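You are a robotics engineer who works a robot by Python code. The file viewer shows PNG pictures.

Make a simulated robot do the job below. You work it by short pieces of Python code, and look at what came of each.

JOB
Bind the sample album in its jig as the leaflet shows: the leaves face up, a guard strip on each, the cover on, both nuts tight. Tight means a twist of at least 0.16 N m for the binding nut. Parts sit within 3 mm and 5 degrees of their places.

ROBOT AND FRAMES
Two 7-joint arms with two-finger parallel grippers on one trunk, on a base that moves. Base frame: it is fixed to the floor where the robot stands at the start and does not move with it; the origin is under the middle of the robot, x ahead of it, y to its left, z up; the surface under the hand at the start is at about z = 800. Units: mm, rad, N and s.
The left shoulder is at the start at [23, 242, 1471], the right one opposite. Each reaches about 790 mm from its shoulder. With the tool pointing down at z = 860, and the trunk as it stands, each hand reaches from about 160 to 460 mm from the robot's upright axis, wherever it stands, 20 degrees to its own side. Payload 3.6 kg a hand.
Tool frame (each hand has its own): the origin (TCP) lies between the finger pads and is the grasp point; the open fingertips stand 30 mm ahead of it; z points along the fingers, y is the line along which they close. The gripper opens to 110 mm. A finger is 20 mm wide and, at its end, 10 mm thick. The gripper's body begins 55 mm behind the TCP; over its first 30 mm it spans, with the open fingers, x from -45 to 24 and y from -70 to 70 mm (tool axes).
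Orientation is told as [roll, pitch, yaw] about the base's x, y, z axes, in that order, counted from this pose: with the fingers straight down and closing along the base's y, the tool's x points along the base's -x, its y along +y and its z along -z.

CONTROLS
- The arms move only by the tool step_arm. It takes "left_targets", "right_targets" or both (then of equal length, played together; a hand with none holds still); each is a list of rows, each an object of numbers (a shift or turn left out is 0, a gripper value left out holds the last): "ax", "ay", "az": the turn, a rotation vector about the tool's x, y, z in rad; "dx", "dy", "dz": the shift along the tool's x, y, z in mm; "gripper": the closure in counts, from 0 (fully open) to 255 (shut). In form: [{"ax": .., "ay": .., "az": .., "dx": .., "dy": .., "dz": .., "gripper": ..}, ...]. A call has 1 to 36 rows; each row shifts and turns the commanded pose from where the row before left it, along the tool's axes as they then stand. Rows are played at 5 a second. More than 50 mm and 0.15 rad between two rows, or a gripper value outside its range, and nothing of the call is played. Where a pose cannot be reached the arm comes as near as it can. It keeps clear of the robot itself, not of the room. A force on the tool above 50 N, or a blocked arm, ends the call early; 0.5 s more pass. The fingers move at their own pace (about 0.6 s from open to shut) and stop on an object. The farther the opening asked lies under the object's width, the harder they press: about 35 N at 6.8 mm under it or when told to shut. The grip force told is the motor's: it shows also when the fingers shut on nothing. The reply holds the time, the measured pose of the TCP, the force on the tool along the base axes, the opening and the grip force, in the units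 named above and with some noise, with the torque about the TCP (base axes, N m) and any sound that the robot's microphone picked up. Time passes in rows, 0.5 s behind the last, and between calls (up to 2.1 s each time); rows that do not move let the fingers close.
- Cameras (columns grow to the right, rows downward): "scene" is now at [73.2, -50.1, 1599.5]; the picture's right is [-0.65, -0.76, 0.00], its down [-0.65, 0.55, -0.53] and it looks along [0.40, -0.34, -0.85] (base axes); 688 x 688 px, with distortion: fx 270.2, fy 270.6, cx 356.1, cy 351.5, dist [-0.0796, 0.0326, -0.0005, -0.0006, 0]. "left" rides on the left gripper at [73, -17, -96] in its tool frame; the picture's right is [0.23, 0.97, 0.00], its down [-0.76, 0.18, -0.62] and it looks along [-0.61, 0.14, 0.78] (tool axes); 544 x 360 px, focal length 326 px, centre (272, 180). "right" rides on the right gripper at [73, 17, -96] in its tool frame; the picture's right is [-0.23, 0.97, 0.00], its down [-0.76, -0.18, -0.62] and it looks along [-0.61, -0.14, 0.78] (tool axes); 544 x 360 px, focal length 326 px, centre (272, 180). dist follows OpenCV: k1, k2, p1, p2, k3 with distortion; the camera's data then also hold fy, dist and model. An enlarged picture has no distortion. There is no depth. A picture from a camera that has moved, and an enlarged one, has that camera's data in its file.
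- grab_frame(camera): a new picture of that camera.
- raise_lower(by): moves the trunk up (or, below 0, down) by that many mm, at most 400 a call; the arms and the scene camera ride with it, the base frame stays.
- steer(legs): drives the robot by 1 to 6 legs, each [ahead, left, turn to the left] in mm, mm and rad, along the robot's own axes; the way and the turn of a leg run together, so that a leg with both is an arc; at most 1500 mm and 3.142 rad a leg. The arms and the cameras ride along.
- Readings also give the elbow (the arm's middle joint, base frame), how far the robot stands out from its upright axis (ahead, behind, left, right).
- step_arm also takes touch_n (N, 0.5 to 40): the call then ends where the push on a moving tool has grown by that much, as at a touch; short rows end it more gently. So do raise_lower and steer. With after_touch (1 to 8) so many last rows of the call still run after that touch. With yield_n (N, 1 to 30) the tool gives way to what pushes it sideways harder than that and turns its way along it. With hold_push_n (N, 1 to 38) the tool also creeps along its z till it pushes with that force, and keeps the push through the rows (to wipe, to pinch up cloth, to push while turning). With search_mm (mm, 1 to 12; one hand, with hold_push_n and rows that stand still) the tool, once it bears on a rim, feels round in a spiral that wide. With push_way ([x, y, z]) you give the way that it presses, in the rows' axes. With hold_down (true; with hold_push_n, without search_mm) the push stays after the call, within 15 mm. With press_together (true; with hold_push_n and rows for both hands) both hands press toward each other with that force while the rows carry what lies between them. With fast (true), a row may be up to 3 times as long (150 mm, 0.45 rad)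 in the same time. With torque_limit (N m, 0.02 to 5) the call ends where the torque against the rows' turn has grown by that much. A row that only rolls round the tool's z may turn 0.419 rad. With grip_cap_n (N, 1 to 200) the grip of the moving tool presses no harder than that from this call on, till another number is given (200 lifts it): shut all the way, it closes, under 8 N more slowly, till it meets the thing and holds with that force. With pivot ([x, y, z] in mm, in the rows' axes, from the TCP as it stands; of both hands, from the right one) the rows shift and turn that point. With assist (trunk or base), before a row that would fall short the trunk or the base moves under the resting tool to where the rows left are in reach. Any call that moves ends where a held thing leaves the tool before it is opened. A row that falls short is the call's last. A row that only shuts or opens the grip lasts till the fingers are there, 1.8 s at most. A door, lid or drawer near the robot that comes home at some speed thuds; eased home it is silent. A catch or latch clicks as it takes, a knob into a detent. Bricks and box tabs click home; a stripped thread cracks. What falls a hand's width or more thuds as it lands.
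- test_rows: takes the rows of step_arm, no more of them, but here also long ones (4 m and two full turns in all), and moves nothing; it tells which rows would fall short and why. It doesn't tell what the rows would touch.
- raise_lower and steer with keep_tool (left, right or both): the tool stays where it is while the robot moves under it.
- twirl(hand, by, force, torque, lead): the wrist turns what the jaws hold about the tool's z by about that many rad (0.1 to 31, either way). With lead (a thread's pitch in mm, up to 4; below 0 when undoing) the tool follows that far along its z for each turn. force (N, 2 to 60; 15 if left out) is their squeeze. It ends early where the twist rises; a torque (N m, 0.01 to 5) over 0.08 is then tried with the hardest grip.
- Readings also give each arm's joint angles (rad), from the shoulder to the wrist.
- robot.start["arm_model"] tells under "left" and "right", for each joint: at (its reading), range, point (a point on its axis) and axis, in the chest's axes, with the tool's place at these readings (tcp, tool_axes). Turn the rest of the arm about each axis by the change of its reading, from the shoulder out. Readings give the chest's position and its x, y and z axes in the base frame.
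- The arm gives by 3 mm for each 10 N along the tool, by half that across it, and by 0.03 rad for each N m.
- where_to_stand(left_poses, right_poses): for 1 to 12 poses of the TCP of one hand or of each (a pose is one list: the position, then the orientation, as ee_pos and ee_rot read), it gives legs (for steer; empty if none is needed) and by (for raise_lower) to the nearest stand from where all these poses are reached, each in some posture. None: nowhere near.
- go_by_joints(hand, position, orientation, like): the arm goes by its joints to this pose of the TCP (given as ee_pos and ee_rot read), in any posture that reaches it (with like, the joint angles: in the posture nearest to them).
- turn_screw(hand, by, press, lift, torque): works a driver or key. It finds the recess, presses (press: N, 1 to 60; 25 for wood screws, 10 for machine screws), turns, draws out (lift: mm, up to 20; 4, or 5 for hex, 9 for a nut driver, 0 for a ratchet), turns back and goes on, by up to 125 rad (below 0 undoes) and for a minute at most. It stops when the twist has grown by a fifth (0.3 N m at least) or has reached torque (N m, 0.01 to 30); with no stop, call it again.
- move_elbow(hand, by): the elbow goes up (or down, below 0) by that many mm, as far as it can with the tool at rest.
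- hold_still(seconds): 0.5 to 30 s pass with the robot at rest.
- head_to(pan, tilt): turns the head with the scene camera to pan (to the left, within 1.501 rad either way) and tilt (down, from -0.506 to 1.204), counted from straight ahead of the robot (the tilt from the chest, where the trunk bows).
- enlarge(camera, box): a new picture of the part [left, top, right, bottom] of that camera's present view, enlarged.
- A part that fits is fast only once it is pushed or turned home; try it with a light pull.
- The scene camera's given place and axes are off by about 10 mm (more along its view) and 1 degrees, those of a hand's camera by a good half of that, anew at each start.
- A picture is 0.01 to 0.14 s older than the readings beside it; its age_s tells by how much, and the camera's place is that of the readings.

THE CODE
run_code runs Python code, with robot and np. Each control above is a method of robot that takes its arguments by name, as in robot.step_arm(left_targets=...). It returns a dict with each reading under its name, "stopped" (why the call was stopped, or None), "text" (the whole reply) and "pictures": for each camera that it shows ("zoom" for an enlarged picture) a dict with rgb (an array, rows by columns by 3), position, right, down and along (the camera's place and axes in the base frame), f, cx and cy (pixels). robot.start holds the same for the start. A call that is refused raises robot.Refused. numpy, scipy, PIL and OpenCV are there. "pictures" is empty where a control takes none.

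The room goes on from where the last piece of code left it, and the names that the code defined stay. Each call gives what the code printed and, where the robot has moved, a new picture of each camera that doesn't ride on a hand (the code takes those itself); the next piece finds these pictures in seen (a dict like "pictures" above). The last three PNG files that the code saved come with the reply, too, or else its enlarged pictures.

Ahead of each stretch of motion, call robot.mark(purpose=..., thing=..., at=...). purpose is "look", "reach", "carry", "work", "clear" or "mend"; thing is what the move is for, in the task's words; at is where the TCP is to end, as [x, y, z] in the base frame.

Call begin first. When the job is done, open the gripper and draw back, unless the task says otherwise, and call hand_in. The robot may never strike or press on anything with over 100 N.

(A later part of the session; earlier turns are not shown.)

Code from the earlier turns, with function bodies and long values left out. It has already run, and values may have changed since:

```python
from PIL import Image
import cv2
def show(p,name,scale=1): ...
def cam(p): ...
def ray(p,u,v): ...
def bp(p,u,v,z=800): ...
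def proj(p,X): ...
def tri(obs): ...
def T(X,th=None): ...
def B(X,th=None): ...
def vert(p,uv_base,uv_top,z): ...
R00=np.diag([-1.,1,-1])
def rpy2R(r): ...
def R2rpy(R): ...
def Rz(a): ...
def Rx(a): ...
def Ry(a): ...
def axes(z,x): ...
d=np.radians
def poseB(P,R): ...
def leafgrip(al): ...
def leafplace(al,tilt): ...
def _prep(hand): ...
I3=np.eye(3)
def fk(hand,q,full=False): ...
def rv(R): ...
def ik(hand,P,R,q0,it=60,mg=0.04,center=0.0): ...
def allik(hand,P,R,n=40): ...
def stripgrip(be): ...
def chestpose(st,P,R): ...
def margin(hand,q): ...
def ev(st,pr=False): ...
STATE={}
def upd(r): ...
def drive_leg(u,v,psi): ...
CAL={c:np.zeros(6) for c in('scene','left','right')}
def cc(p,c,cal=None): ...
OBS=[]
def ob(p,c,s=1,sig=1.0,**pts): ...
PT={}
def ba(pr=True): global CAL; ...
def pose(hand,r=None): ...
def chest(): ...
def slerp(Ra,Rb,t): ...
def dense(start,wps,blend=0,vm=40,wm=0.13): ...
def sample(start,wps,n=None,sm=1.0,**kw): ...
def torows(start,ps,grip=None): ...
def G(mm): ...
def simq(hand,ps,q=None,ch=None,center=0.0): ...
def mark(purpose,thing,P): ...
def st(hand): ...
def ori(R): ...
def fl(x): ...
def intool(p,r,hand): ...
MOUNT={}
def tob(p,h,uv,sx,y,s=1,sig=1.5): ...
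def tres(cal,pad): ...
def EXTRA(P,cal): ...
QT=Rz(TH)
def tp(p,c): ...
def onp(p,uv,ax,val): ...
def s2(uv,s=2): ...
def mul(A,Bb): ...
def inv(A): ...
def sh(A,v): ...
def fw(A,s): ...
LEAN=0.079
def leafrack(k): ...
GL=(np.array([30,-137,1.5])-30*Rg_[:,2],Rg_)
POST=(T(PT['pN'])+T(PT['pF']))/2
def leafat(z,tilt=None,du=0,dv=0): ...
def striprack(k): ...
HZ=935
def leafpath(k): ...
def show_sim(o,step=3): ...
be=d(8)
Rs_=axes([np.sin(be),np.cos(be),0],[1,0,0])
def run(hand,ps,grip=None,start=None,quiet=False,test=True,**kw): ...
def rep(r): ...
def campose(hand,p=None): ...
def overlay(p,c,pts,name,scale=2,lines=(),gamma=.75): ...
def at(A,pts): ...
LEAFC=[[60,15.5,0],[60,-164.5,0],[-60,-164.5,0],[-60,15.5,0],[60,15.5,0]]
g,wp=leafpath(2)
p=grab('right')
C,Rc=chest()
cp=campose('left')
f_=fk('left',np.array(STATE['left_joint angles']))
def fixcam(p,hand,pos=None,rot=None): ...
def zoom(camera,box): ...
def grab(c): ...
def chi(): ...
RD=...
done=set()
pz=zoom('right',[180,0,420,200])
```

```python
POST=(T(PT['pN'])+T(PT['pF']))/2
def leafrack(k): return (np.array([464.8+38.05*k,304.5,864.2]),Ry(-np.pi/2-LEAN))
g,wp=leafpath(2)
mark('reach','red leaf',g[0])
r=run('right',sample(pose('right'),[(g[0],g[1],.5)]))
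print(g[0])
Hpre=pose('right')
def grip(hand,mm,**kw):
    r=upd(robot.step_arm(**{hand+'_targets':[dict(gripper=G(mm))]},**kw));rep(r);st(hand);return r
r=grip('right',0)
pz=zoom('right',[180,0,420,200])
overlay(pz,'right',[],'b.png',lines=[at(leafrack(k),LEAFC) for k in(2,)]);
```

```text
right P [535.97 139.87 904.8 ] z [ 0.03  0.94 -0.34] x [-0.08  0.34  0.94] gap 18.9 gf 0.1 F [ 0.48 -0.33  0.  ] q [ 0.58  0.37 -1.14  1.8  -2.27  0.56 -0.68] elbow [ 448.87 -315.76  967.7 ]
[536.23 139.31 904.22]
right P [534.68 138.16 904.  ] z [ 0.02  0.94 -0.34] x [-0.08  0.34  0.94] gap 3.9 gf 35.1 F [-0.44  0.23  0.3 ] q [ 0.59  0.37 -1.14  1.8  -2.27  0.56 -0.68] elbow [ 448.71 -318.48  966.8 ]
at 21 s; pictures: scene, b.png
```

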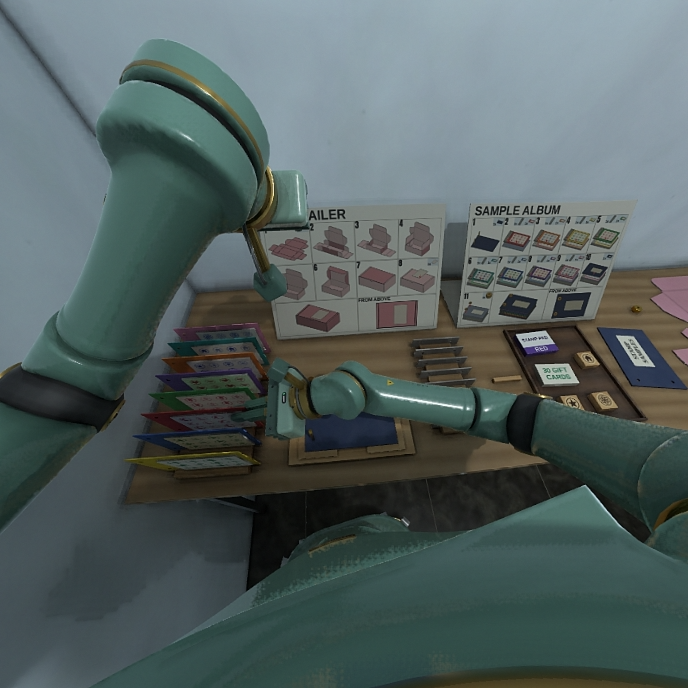

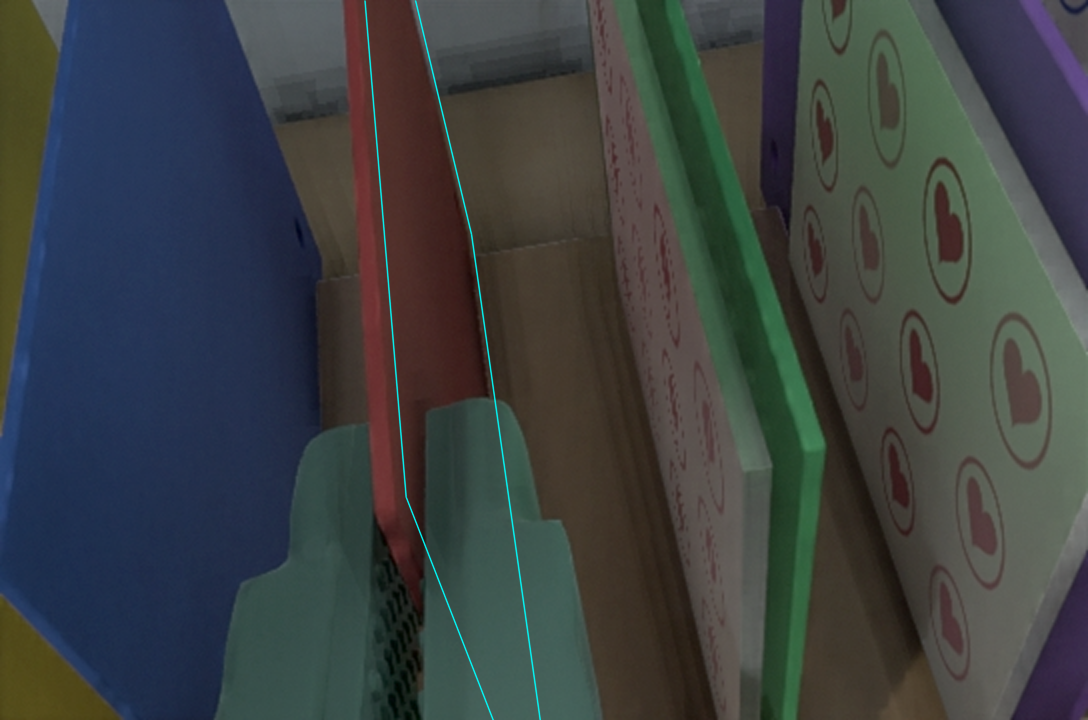

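```python
H=pose('right');Lr=leafrack(2)
LT=mul(inv(H),Lr);LT0=inv(GL);print(LT[0],LT0[0],rv(LT[1]@LT0[1].T))
# the pads set the leaf's plane; keep its place within that plane
def flatten(LT):
    n=LT[1][:,2];Rc_=cv2.Rodrigues(np.cross(n,[0,-1,0]))[0];c=np.array([0,0,25.])
    P=c+Rc_@(LT[0]-c);P[1]=1.5
    return (P,Rc_@LT[1])
LT=flatten(LT);print(LT)
def carry_wps(H,LT,z0=883):
    up=mul(H,LT)[1][:,0]
    a=sh(H,up*28);b=(a[0]+[0,-190,47],a[1]);c=mul(leafat(z0),inv(LT))
    return [(a[0],a[1],.6),b,c]
ps=sample(H,carry_wps(H,LT),sm=2)
for P in ps: 
    c=at(mul(P,LT),LEAFC[:4]);print(c[0].round(),c[3].round(),c[2].round(),P[0].round())
```

```text
[ 18.8    4.18 170.06] [ 18.67   1.5  169.  ] [-0.01 -0.    0.  ]
(array([ 18.8 ,   1.5 , 170.09]), array([[ 0.94,  0.34,  0.  ],
       [-0.  ,  0.  , -1.  ],
       [-0.34,  0.94,  0.  ]]))
[533. 320. 931.] [542. 320. 811.] [543. 140. 811.] [534. 138. 911.]
[532. 312. 945.] [541. 312. 825.] [542. 132. 825.] [533. 130. 925.]
[531. 287. 959.] [541. 287. 840.] [542. 107. 840.] [533. 105. 939.]
[531. 250. 969.] [541. 250. 849.] [542.  70. 850.] [533.  68. 949.]
[531. 211. 979.] [541. 211. 859.] [542.  31. 859.] [533.  29. 959.]
[531. 173. 988.] [541. 173. 869.] [542.  -7. 869.] [533.  -9. 968.]
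[534. 142. 994.] [539. 141. 874.] [540. -39. 875.] [534. -40. 975.]
[540. 126. 992.] [536. 124. 872.] [534. -56. 875.] [536. -56. 975.]
[549. 120. 985.] [530. 116. 866.] [526. -64. 872.] [540. -63. 971.]
[558. 114. 976.] [524. 109. 862.] [517. -71. 871.] [545. -68. 967.]
[566. 108. 968.] [517. 102. 858.] [510. -77. 871.] [549. -74. 963.]
[574. 102. 958.] [511.  96. 856.] [502. -83. 873.] [553. -80. 959.]
[581.  96. 949.] [506.  89. 855.] [496. -89. 876.] [557. -85. 955.]
[587.  90. 939.] [500.  83. 856.] [491. -95. 881.] [561. -91. 951.]
[592.  83. 929.] [496.  77. 857.] [ 486. -101.  886.] [566. -97. 947.]
[596.  77. 918.] [492.  71. 860.] [ 483. -106.  893.] [ 570. -102.  943.]
[600.  70. 908.] [489.  65. 864.] [ 482. -111.  900.] [ 574. -108.  939.]
[603.  64. 898.] [487.  60. 868.] [ 482. -115.  908.] [ 578. -114.  935.]
[605.  57. 888.] [486.  55. 873.] [ 483. -119.  917.] [ 582. -119.  931.]
[606.  52. 882.] [486.  52. 877.] [ 485. -122.  923.] [ 585. -123.  929.]
[607.  50. 879.] [487.  50. 879.] [ 487. -124.  926.] [ 587. -125.  928.]
at 21 s; pictures: none, as the robot has not moved
```

```python
def arc(A,Bq,piv,n=5,k=1):
    piv=np.array(piv,float);a=A[0]+A[1]@piv;b=Bq[0]+Bq[1]@piv;out=[]
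    for t in np.linspace(0,1,n+1)[1:]:
        R=slerp(A[1],Bq[1],t);out.append((a+(b-a)*t-R@piv,R,k))
    return out
def carry_wps(H,LT,z0=884):
    up=mul(H,LT)[1][:,0]
    a=sh(H,up*30);b0=(a[0]+[0,-70,48],a[1]);b=(a[0]+[0,-195,52],a[1]);c=mul(leafat(z0+6),inv(LT));e=mul(leafat(z0),inv(LT))
    return [(a[0],a[1],.6),b0,b]+arc(b,c,at(LT,[-60,15,0])[0])+[(e[0],e[1],.25)]
ps=sample(H,carry_wps(H,LT),sm=2);print(len(ps))
for P in ps: 
    c=at(mul(P,LT),LEAFC[:4]);print(c[0].round(),c[3].round(),c[2].round(),P[0].round())
mark('carry','red leaf',ps[-1][0])
r=run('right',ps)
```

```text
22
[533. 320. 931.] [542. 320. 811.] [543. 140. 811.] [534. 138. 911.]
[532. 314. 947.] [541. 314. 828.] [542. 134. 828.] [533. 132. 928.]
[531. 294. 970.] [541. 294. 851.] [542. 114. 851.] [532. 113. 951.]
[531. 262. 990.] [540. 262. 871.] [542.  82. 871.] [532.  80. 970.]
[ 531.  225. 1001.] [540. 225. 882.] [542.  45. 882.] [532.  43. 981.]
[ 531.  186. 1004.] [540. 186. 884.] [542.   6. 884.] [532.   4. 984.]
[ 532.  149. 1005.] [540. 149. 885.] [541. -31. 885.] [533. -33. 985.]
[ 538.  127. 1005.] [538. 126. 885.] [538. -54. 887.] [536. -55. 987.]
[ 548.  119. 1004.] [535. 116. 885.] [532. -64. 889.] [541. -63. 989.]
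[ 558.  115. 1002.] [530. 111. 885.] [525. -69. 893.] [547. -67. 991.]
[569. 110. 997.] [526. 105. 885.] [519. -75. 897.] [553. -72. 991.]
[578. 105. 991.] [522.  99. 885.] [513. -80. 900.] [559. -77. 989.]
[587. 100. 982.] [517.  93. 885.] [508. -86. 904.] [565. -82. 987.]
[595.  94. 973.] [513.  87. 885.] [503. -91. 908.] [570. -87. 983.]
[601.  88. 962.] [509.  81. 885.] [499. -96. 913.] [575. -92. 978.]
[606.  82. 949.] [504.  76. 885.] [ 495. -101.  917.] [579. -98. 972.]
[609.  75. 936.] [500.  70. 885.] [ 492. -107.  921.] [ 582. -104.  964.]
[610.  68. 922.] [496.  64. 885.] [ 490. -112.  924.] [ 585. -110.  956.]
[609.  61. 907.] [491.  58. 886.] [ 488. -117.  928.] [ 586. -116.  947.]
[608.  54. 892.] [488.  53. 884.] [ 487. -121.  930.] [ 586. -122.  938.]
[607.  51. 883.] [487.  51. 882.] [ 486. -123.  929.] [ 587. -125.  931.]
[607.  50. 880.] [487.  50. 880.] [ 487. -124.  927.] [ 587. -125.  929.]
right P [ 586.31 -124.5   928.4 ] z [-0.34  0.91 -0.25] x [ 0.94  0.33 -0.09] gap 4.0 gf 35.3 F [ 0.32  0.26 -0.6 ] q [ 0.6   0.96 -0.93  1.68 -1.1   1.29 -0.42] elbow [ 437.9 -475.9 1061. ]
at 26 s; pictures: scene
```

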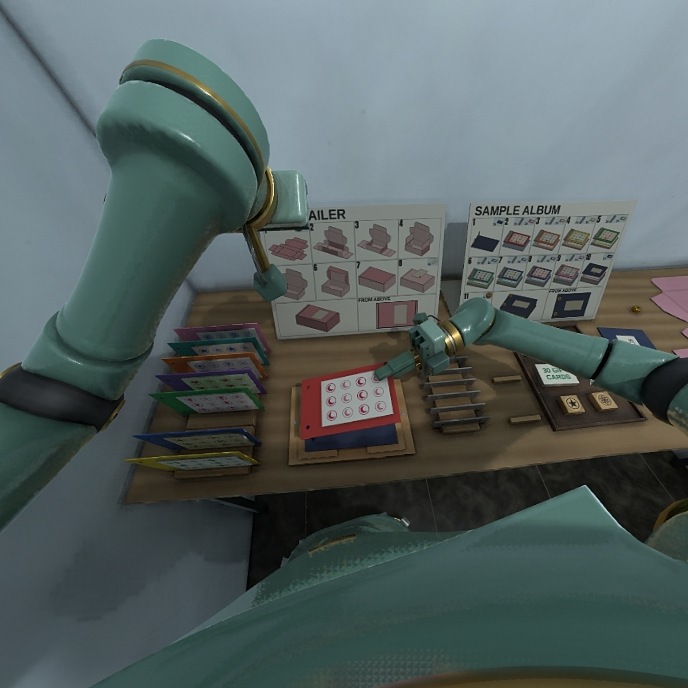

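```python
V=(np.array([522,POST[1],995.]),R00)
ps=sample(pose('left'),[V],sm=2);o=simq('left',ps);print([x[3].round().tolist() for x in o],o[-1][0])
mark('reach','guard strip hand-over',V[0])
r=run('left',ps)
r=upd(robot.hold_still(seconds=0.5));st('left');st('right')
pl=grab('left');pr=grab('right')
Lw=mul(pose('right'),LT);HOL=[[-40,0,1],[40,0,1]]
tips=[T(PT['pN']),T(PT['pF'])]
overlay(pl,'left',list(at(Lw,HOL))+tips,'a.png',lines=[at(Lw,LEAFC)]);overlay(pr,'right',list(at(Lw,HOL))+tips,'b.png',lines=[at(Lw,LEAFC)])
zs=zoom('scene',[285,355,385,455]);overlay(zs,'scene',list(at(Lw,HOL))+tips,'c.png',scale=1.5,lines=[at(Lw,LEAFC)]);
```

```text
[[473.0, 259.0, 1098.0], [471.0, 257.0, 1091.0], [471.0, 268.0, 1095.0], [472.0, 283.0, 1105.0], [471.0, 291.0, 1108.0], [468.0, 295.0, 1103.0], [463.0, 297.0, 1093.0], [458.0, 297.0, 1084.0], [456.0, 297.0, 1080.0]] [ 1.15  0.18 -1.21  1.98  2.24 -2.62  2.5 ]
left P [521.46  35.73 996.7 ] z [ 0. -0. -1.] x [-1.  0. -0.] gap 52.5 gf 0.1 F [-0.01 -0.22 -0.2 ] q [ 1.3   0.23 -1.34  1.99  2.13 -2.33  2.35] elbow [ 468.37  313.72 1119.5 ]
left P [521.68  35.72 996.8 ] z [ 0. -0. -1.] x [-1.  0. -0.] gap 52.5 gf 0.0 F [-0.22  0.01 -0.9 ] q [ 1.3   0.23 -1.34  1.99  2.13 -2.33  2.35] elbow [ 468.37  313.72 1119.5 ]
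right P [ 585.51 -122.78  928.6 ] z [-0.34  0.91 -0.25] x [ 0.94  0.33 -0.09] gap 4.0 gf 35.3 F [ 0.44 -0.23 -0.5 ] q [ 0.6   0.96 -0.93  1.69 -1.1   1.29 -0.41] elbow [ 439.26 -476.92 1060.6 ]
at 29 s; pictures: scene, a.png, b.png, c.png
```

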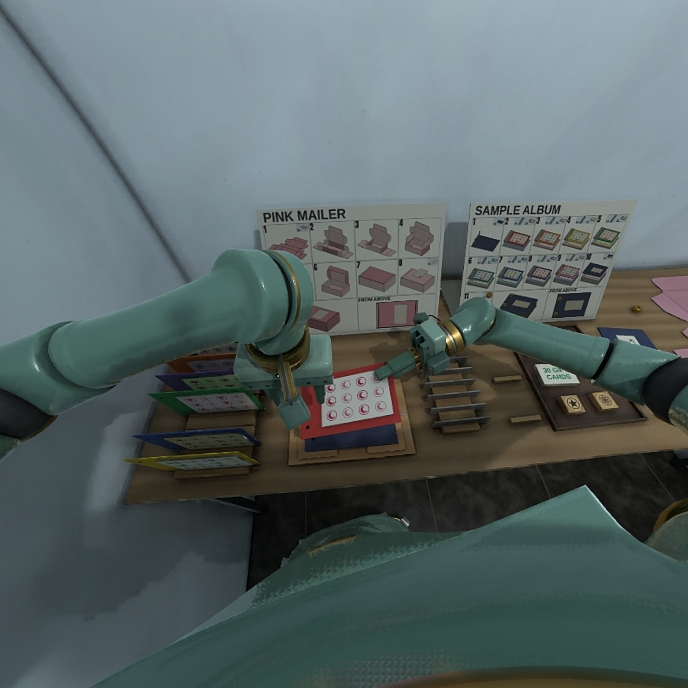

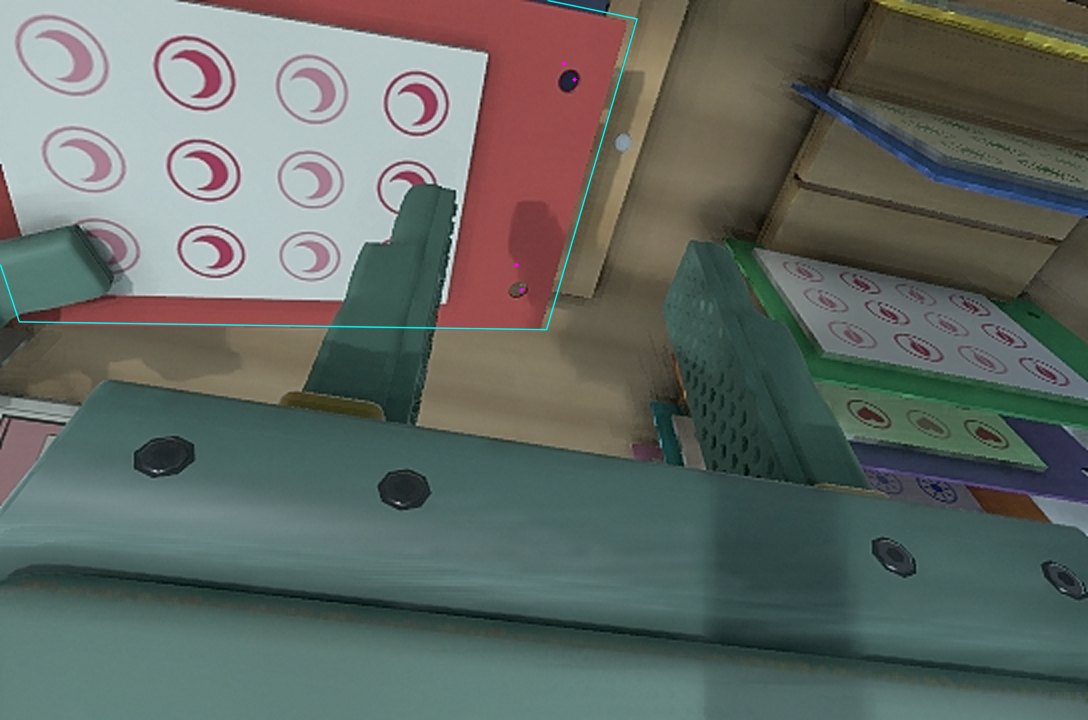

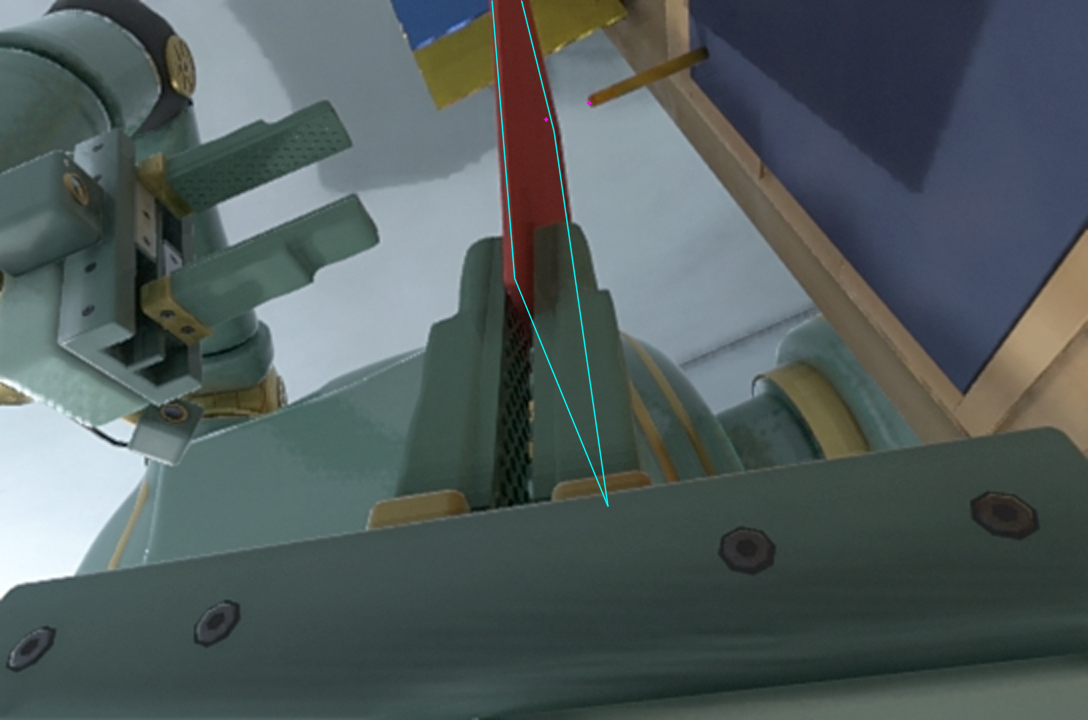

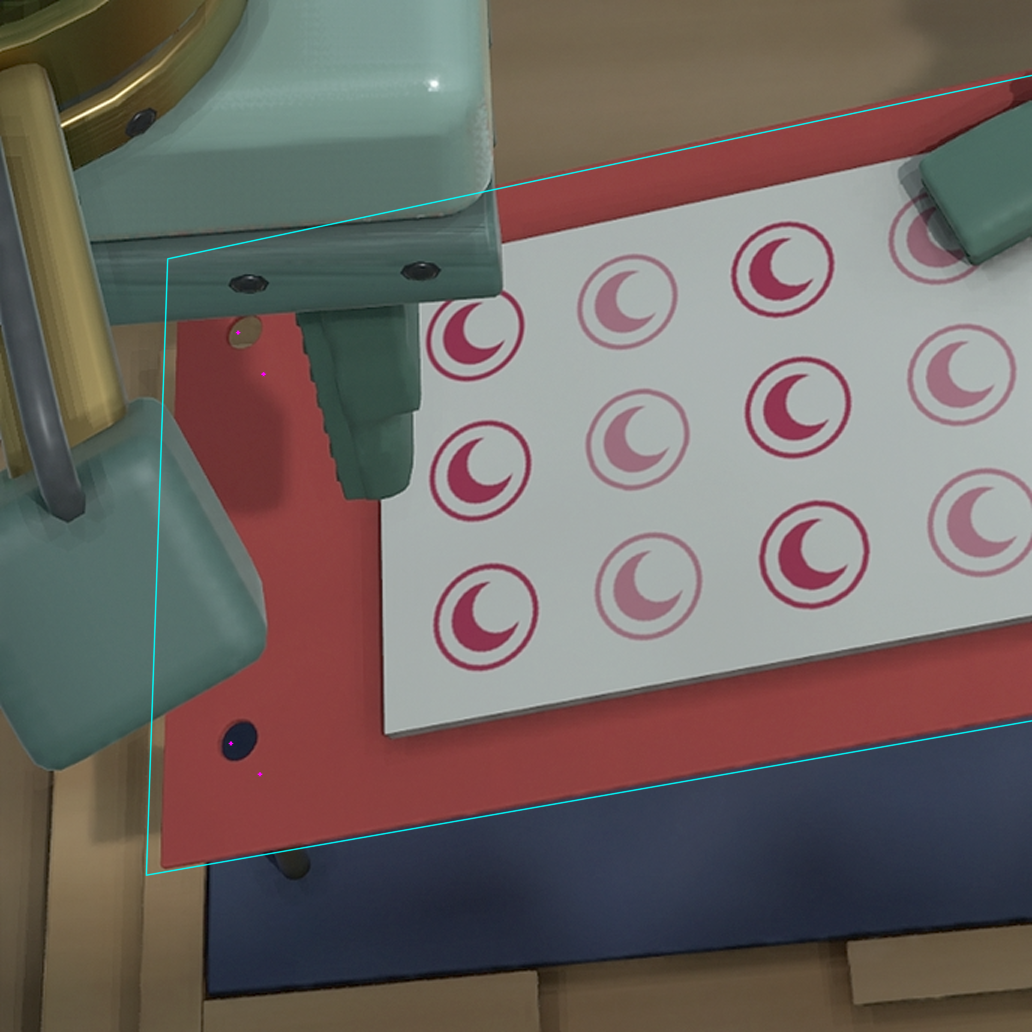

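```python
def zoomat(c,X,half=30,base=None):
    p=tp(base or grab(c),c);u,v=proj(p,X)[0];Wd,Hh=(688,688) if c=='scene' else (544,360)
    hx=half*Wd/Hh;u=np.clip(u,hx,Wd-hx);v=np.clip(v,half,Hh-half)
    return zoom(c,[u-hx,v-half,u+hx,v+half])
hn,hf=at(Lw,HOL)
zA=zoomat('left',hn,30);zB=zoomat('left',hf,30);zC=zoomat('left',T(PT['sL']),30);zD=zoomat('right',(hf+tips[1])/2,30)
ims=[overlay(zA,'left',[hn,tips[0]],None,1),overlay(zB,'left',[hf,tips[1],T(PT['cBL'])],None,1),overlay(zC,'left',[T(PT['sL'])],None,1),overlay(zD,'right',[at(Lw,[40,0,-1])[0],tips[1]],None,1,lines=[at(Lw,LEAFC)])]
Image.fromarray(np.vstack([np.hstack(ims[:2]),np.hstack(ims[2:])])).save('a.png')
zE=zoom('right',[200,0,340,180]);overlay(zE,'right',[tips[1]],'b.png',2,lines=[at(Lw,LEAFC)]);
```

```text
at 29 s; pictures: a.png, b.png
```

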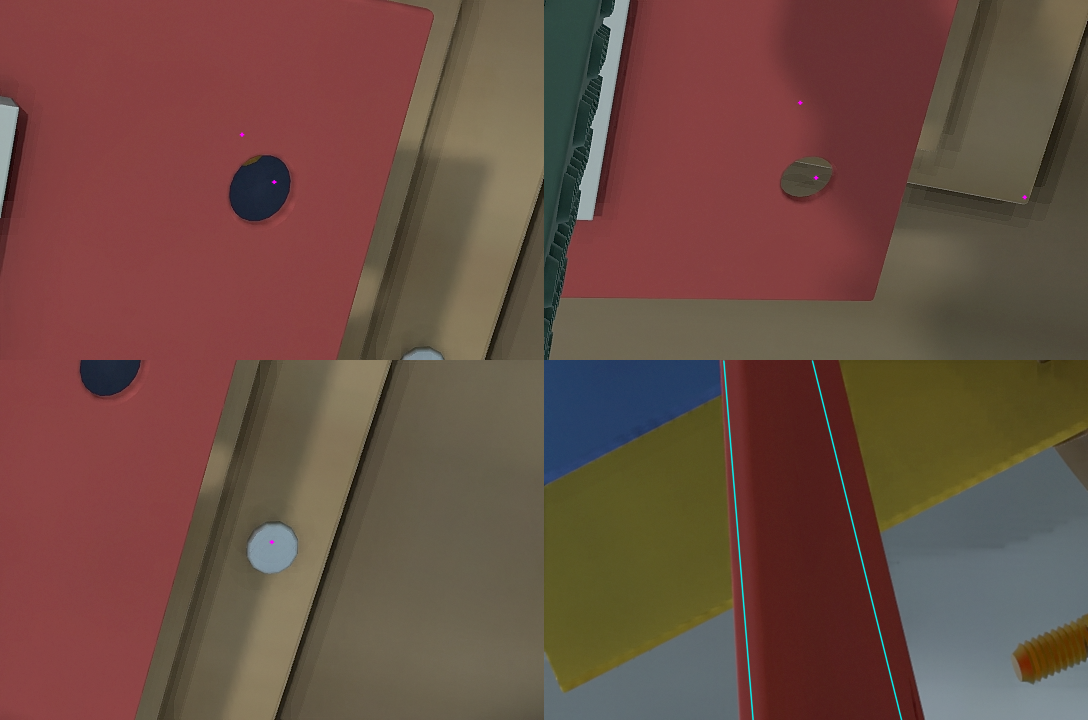

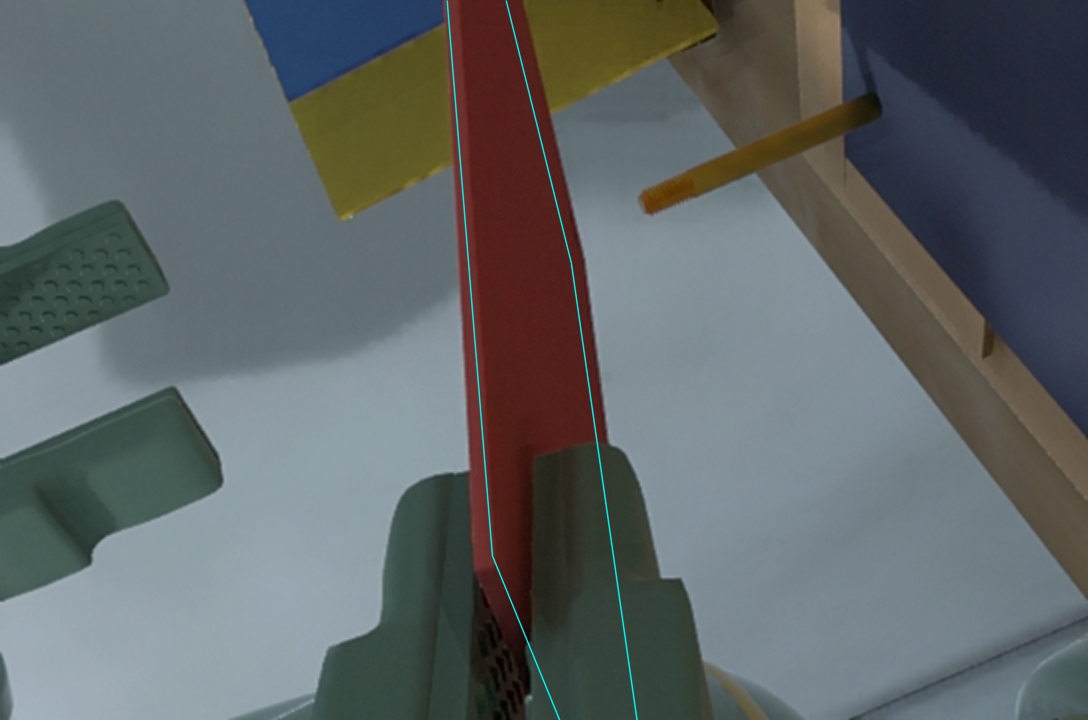

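```python
ob(zC,'left',sL=(272.5,188));ob(zB,'left',cBL=(482,204));ob(zD,'right',pF=(478,306))
ba(False);tips=[T(PT['pN']),T(PT['pF'])];POST=(tips[0]+tips[1])/2;print(tips,CAL)
def onplane(p,uv,A,h=0):
    uv=np.atleast_2d(uv);n=A[1][:,2];o=p['position'];dd=np.outer((uv[:,0]-p['cx'])/p['f'],p['right'])+np.outer((uv[:,1]-p['cy'])/p['f'],p['down'])+p['along']
    return o+dd*(((A[0]+h*n-o)@n)/(dd@n))[:,None]
def findhole(pz,c,X,A,h=0,thr=None,dbg=None):
    q=tp(pz,c);u,v=proj(q,X)[0];dist=(X-q['position'])@q['along'];k=q['f']/dist
    im=cv2.GaussianBlur(pz['rgb'].astype(np.float32),(0,0),1.0);lab=np.log(im+8);ch=lab-lab.mean(2,keepdims=True)
    yy,xx=np.mgrid[:im.shape[0],:im.shape[1]];rr=np.hypot(xx-u,yy-v)/k
    ring=(rr>7.5)&(rr<9.5);ref=np.median(ch[ring],0);dd=np.linalg.norm(ch-ref,axis=2)
    hi=np.percentile(dd[rr<6],88);m=((dd>(thr or max(.08,hi*.4)))&(rr<9)).astype(np.uint8)
    m=cv2.morphologyEx(m,cv2.MORPH_OPEN,np.ones((3,3),np.uint8))
    cs=cv2.findContours(m,cv2.RETR_EXTERNAL,cv2.CHAIN_APPROX_NONE)[0];cn=cv2.convexHull(max(cs,key=cv2.contourArea))[:,0].astype(float)
    Q=(onplane(q,cn,A,h)-A[0])@A[1];M=cv2.moments((Q[:,:2]*100).astype(np.float32));ce=np.array([M['m10'],M['m01']])/M['m00']/100
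    ex=cv2.minAreaRect(Q[:,:2].astype(np.float32))[1];Xc=at(A,[ce[0],ce[1],h])[0]
    if dbg is not None:
        o=(255*(pz['rgb']/255.)**.7).astype(np.uint8);cv2.polylines(o,[cn.astype(np.int32)],True,(0,255,0),1);dbg.append(o)
    return Xc,proj(q,Xc)[0],np.array(ex),q
dbg=[]
Ls=(Lw[0]-2.5*Lw[1][:,2],Lw[1])
a=findhole(zA,'left',hn,Ls,dbg=dbg);b=findhole(zB,'left',hf,Ls,dbg=dbg);print(a[:3],b[:3],np.linalg.norm(a[0]-b[0]))
zS1=zoomat('scene',hn,57);zS2=zoomat('scene',hf,57)
a2=findhole(zS1,'scene',hn,Ls);b2=findhole(zS2,'scene',hf,Ls);print(a2[:3],b2[:3],np.linalg.norm(a2[0]-b2[0]))
q=tp(zS1,'scene');print('scene bN',proj(q,T(PT['bN'])),proj(q,T(PT['cFL'])))
Image.fromarray(np.hstack(dbg)).save('a.png');overlay(zS1,'scene',[T(PT['bN']),T(PT['cFL']),a[0],b[0]],'b.png',1.5);
```

```text
[array([505.78,  34.36, 866.4 ]), array([585.09,  33.73, 866.35])] {'scene': array([ -0.81,  -4.59,  13.32,  -6.45,  -1.92, -18.79]), 'left': array([-7.35,  4.93, -5.46, -3.72, 12.45, 11.37]), 'right': array([ 0.73,  0.66, -2.59, -5.39,  9.22,  5.23])}
(array([507.32,  36.68, 881.24]), array([259.56, 188.18]), array([6.64, 6.61])) (array([587.78,  36.52, 881.25]), array([262.2 , 176.33]), array([6.39, 6.87])) 80.4623617994033
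(array([506.74,  35.99, 881.43]), array([353.95, 338.62]), array([6.19, 5.86])) (array([591.75,  38.37, 880.74]), array([348.22, 332.21]), array([16.11, 11.28])) 85.04681862627659
scene bN [[385.64 412.27]] [[237.09 566.41]]
at 29 s; pictures: a.png, b.png
```

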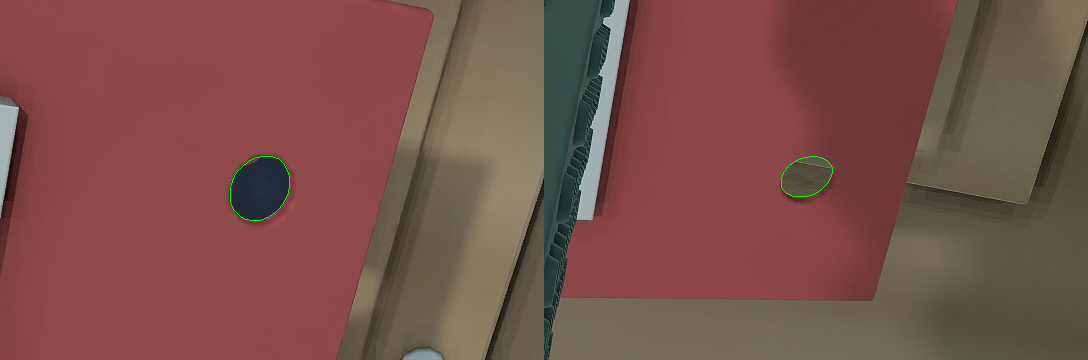

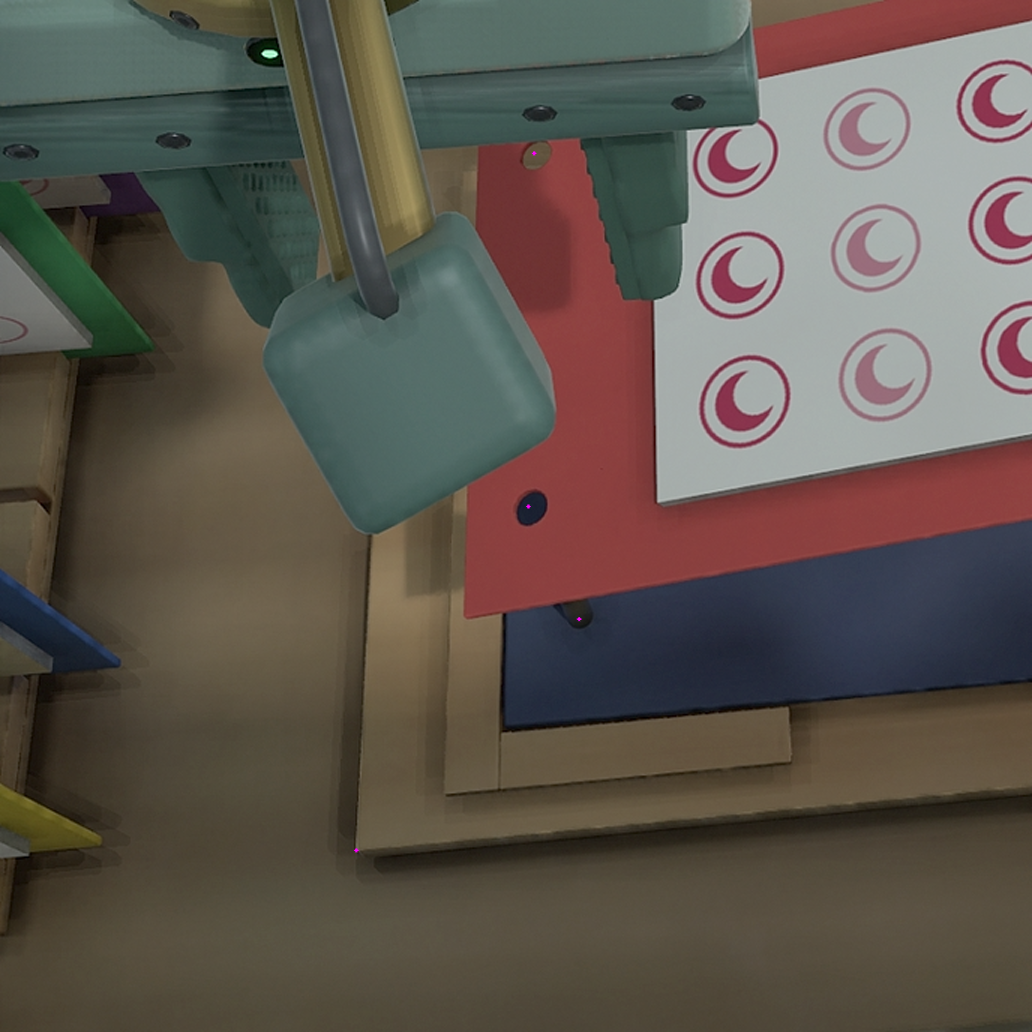

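```python
OBS[-1]=OBS[-1][:2]+('pN',)+OBS[-1][3:]
ba(False);tips=[T(PT['pN']),T(PT['pF'])];POST=(tips[0]+tips[1])/2;print(tips,CAL,chi())
m=cc(MOUNT['left'],'left');print('L body corner',onp(m,s2((103,381)),2,-55),onp(m,s2((103,381)),0,24))
m=cc(MOUNT['right'],'right');print('R body corner',onp(m,s2((1060,428)),2,-55),onp(m,s2((1060,428)),0,24))
def box(x0,x1,y0,y1,z0,z1):
    a=[[x0,y0,z0],[x1,y0,z0],[x1,y1,z0],[x0,y1,z0],[x0,y0,z0]];b=[[x,y,z1] for x,y,_ in a]
    return [a,b]+[[a[i],b[i]] for i in range(4)]
zR=zoom('scene',[385,290,505,410]);H=pose('right')
overlay(zR,'scene',[],'a.png',1.5,lines=[at(H,l) for l in box(-24,24,-65,65,-55,-115)])
zL=zoom('right',[0,20,230,250]);HL=pose('left')
overlay(zL,'right',[],'b.png',2,lines=[at(HL,l) for l in box(-24,24,-65,65,-55,-115)]+[at(HL,l) for l in box(-10,10,26.25,36.25,0,30)]);
```

```text
[array([506.54,  35.31, 864.82]), array([586.43,  35.45, 864.81])] {'scene': array([ -1.76,  -4.73,  14.31,  -6.88,  -1.98, -18.9 ]), 'left': array([-7.53,  4.7 , -5.03, -4.68, 13.82, 11.79]), 'right': array([ 1.01,  0.6 , -1.29, -5.08, 10.04,  5.71])} 0.5919852654885067
L body corner [ 22.91 -54.82 -55.  ] [ 24.   -54.12 -56.08]
R body corner [ 21.72  54.85 -55.  ] [ 24.    53.23 -56.85]
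at 29 s; pictures: a.png, b.png
```

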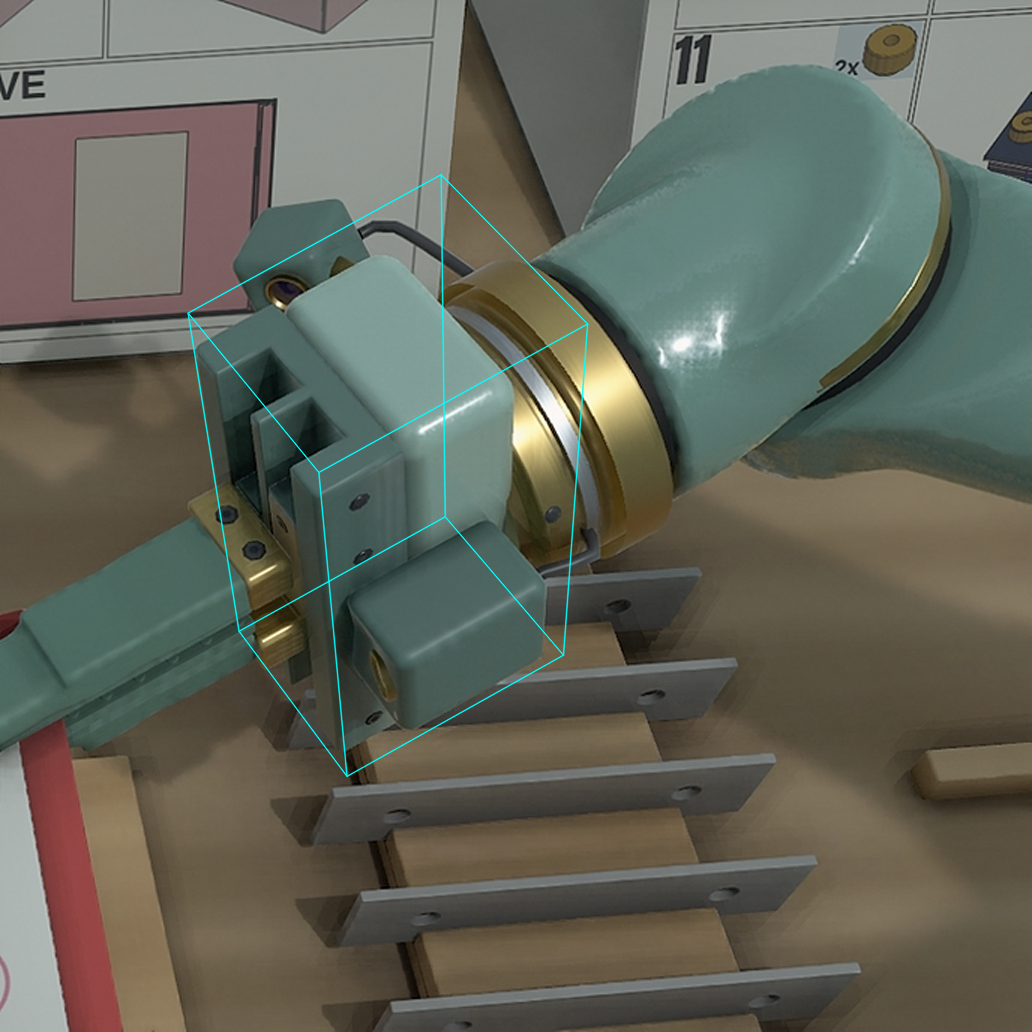

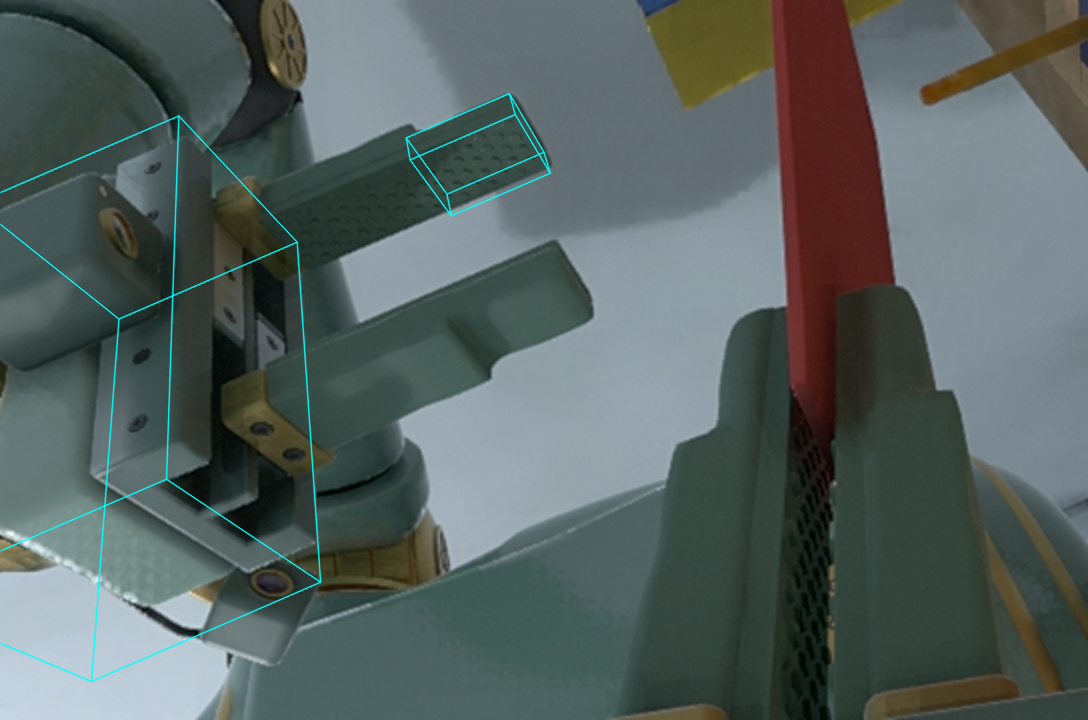

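```python
def inframe(q,A):
    o=dict(q);o['position']=A[1].T@(q['position']-A[0])
    for k in('right','down','along'): o[k]=A[1].T@q[k]
    return o
H=pose('right');Lw=mul(H,LT)
q=inframe(tp(zD,'right'),Lw)
for uv in[(294,0),(380,359)]: print('left edge',onp(q,uv,1,13))
q=inframe(tp(zE,'right'),Lw)
for uv in[(444,0),(470,470),(474,570)]: print('top edge upper',onp(q,s2(uv),0,60))
for uv in[(456,0),(490,470),(494,566)]: print('top edge lower',onp(q,s2(uv),0,60))
for uv in[(584,258),(607,440)]: print('bottom edge lower',onp(q,s2(uv),0,-60))
for dz in(0,-1,-2,-3):
    Ls=(Lw[0]+dz*Lw[1][:,2],Lw[1]);a=findhole(zA,'left',hn,Ls);b=findhole(zB,'left',hf,Ls);a2=findhole(zS1,'scene',hn,Ls);print(dz,a[0],b[0],np.linalg.norm(a[0]-b[0]).round(2),a2[0])
print(proj(tp(zC,'left'),T(PT['sL'])),proj(tp(zB,'left'),T(PT['cBL'])))
```

```text
left edge [ 3.63 13.   -3.25]
left edge [-52.47  13.    -3.42]
top edge upper [ 60.   -82.59   0.39]
top edge upper [  60.   -154.75    1.36]
top edge upper [  60.   -165.63    1.63]
top edge lower [ 60.   -83.23  -1.01]
top edge lower [  60.   -155.23   -0.39]
top edge lower [  60.   -165.64   -0.06]
bottom edge lower [-60.    15.99  -3.09]
bottom edge lower [-60.   -41.15  -2.14]
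0 [506.78  36.54 883.87] [586.16  36.43 883.86] 79.39 [506.12  36.44 883.9 ]
-1 [507.06  36.67 882.8 ] [586.84  36.55 882.79] 79.78 [506.51  36.59 882.82]
-2 [507.34  36.79 881.73] [587.51  36.68 881.72] 80.17 [506.91  36.74 881.74]
-3 [507.62  36.91 880.66] [588.19  36.8  880.65] 80.57 [507.3   36.9  880.67]
[[271.85 184.31]] [[481.02 199.7 ]]
at 29 s; pictures: none, as the robot has not moved
```

```python
def from_holes(n,f,normal):
    x=f-n;x/=np.linalg.norm(x);z=normal-x*(x@normal);z/=np.linalg.norm(z)
    return ((n+f)/2,np.stack([x,np.cross(z,x),z],1))
Lm=from_holes(np.array([507.05,36.85,881.3]),np.array([587.3,36.7,881.3]),(Lw[1]@Rx(-0.019))[:,2])
LT1=mul(inv(H),Lm);print(LT1,LT)
DROOP=mul(inv(LT),LT1);print(DROOP[0],rv(DROOP[1])*1000)
LT=LT1
def settle(s=0.5): return upd(robot.hold_still(seconds=s))
tg=mul(leafat(869.5,d(9)),inv(LT))
mark('carry','red leaf',tg[0])
r=run('right',sample(H,arc(H,tg,LT[0],2,.4),sm=2));settle();st('right');st('left')
Lw=mul(pose('right'),LT);print(Lw[0]-POST,rv(Lw[1]))
def look_holes(Lw,name='a.png',half=30):
    hn,hf=at(Lw,[[-40,0,0],[40,0,0]]);base=grab('left')
    zA=zoomat('left',hn,half,base);zB=zoomat('left',hf,half,base);dbg=[]
    a=findhole(zA,'left',hn,Lw,dbg=dbg);b=findhole(zB,'left',hf,Lw,dbg=dbg)
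    print('holes-posts',a[0]-tips[0],b[0]-tips[1],'spacing',np.linalg.norm(a[0]-b[0]).round(2),a[2],b[2])
    out=[]
    for z_,t_,im,h_ in((zA,tips[0],dbg[0],a),(zB,tips[1],dbg[1],b)):
        u,v=np.round(h_[1]).astype(int);u=int(np.clip(u,90,544-90));v=int(np.clip(v,90,360-90))
        cr=cv2.resize(im[v-90:v+90,u-90:u+90],None,fx=3,fy=3,interpolation=cv2.INTER_CUBIC)
        uv=(proj(tp(z_,'left'),[t_+[2.3*np.cos(t),2.3*np.sin(t),0] for t in np.linspace(0,6.283,25)])-[u-90,v-90]+.5)*3-.5
        cv2.polylines(cr,[np.round(uv*16).astype(np.int32)],False,(255,0,255),1,cv2.LINE_AA,4);out.append(cr)
    Image.fromarray(np.hstack(out)).save(name)
    return a[0],b[0],zA,zB
hA,hB,zA,zB=look_holes(Lw)
zE=zoom('right',[200,0,340,100]);overlay(zE,'right',[tips[0]],'b.png',2,lines=[at(Lw,LEAFC)]);
```

```text
(array([ 20.14,   3.9 , 169.54]), array([[ 0.94,  0.34,  0.01],
       [ 0.  ,  0.02, -1.  ],
       [-0.34,  0.94,  0.02]])) (array([ 18.8 ,   1.5 , 170.09]), array([[ 0.94,  0.34,  0.  ],
       [-0.  ,  0.  , -1.  ],
       [-0.34,  0.94,  0.  ]]))
[ 1.44 -0.06 -2.4 ] [-19.     0.     0.58]
right P [ 586.64 -131.09  898.5 ] z [-0.34  0.93 -0.13] x [ 0.94  0.33 -0.04] gap 4.0 gf 35.1 F [ 0.18  0.09 -1.  ] q [ 0.54  0.88 -0.92  1.51 -1.04  1.41 -0.69] elbow [ 433.8  -458.94 1036.  ]
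right P [ 586.51 -131.04  898.6 ] z [-0.34  0.93 -0.13] x [ 0.94  0.33 -0.04] gap 4.0 gf 34.6 F [ 1.17  0.11 -1.1 ] q [ 0.54  0.88 -0.92  1.51 -1.04  1.41 -0.69] elbow [ 433.8  -458.94 1036.  ]
left P [521.73  35.63 996.9 ] z [ 0. -0. -1.] x [-1.  0. -0.] gap 52.5 gf 0.0 F [ 0.16 -0.81  0.  ] q [ 1.3   0.23 -1.34  1.99  2.13 -2.33  2.35] elbow [ 468.37  313.72 1119.5 ]
[ 1.87 -2.15  6.84] [-0.16 -0.01 -0.  ]
holes-posts [ 1.07 -1.34  6.48] [ 1.04 -1.64  6.98] spacing 79.87 [6.54 6.67] [6.21 7.  ]
at 31 s; pictures: scene, a.png, b.png
```

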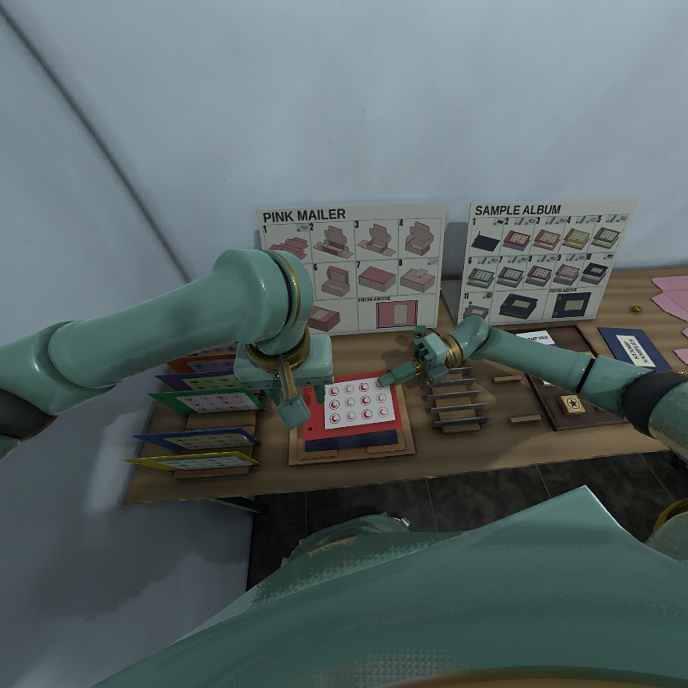

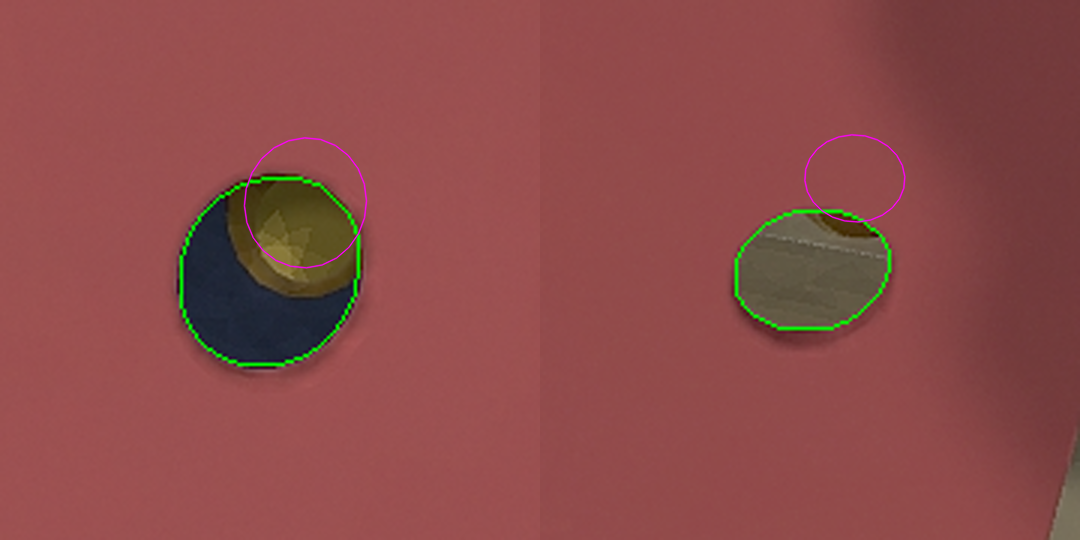

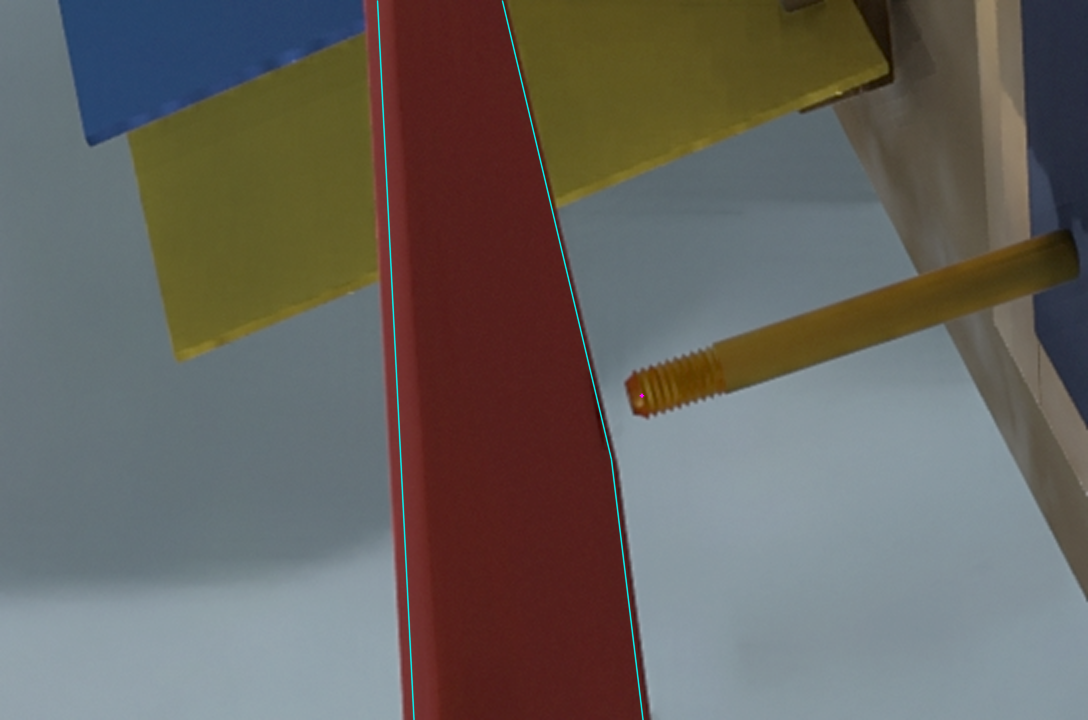

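```python
CMD={}
tips=[T(PT['pN'])+[0.4,0,1.0],T(PT['pF'])+[0.4,0,1.0]];POST=(tips[0]+tips[1])/2
H=pose('right');Lw=mul(H,LT);Lm=from_holes(hA,hB,Lw[1][:,2]);LT=mul(inv(H),Lm)
tg=mul(leafat(868.5,d(9)),inv(LT))
ps=sample(H,[(tg[0],tg[1],.08)],sm=1)+[tg]*2;print(len(ps))
r=run('right',ps);CMD['right']=tg;print(pose('right')[0]-tg[0])
Lw=mul(pose('right'),LT);print(Lw[0]-POST,rv(Lw[1]))
hA,hB,zA,zB=look_holes(Lw)
```

```text
5
right P [ 585.79 -129.5   894.1 ] z [-0.34  0.93 -0.13] x [ 0.94  0.34 -0.05] gap 4.0 gf 35.3 F [ 0.39 -0.37 -0.6 ] q [ 0.54  0.87 -0.93  1.5  -1.05  1.41 -0.69] elbow [ 431.94 -459.92 1035.4 ]
[-0.57 -0.04 -1.26]
[-0.63 -0.06  1.4 ] [-0.16  0.    0.  ]
holes-posts [0.99 0.46 1.44] [1.64 0.16 1.23] spacing 80.54 [6.78 6.86] [6.58 6.81]
at 32 s; pictures: scene, a.png
```

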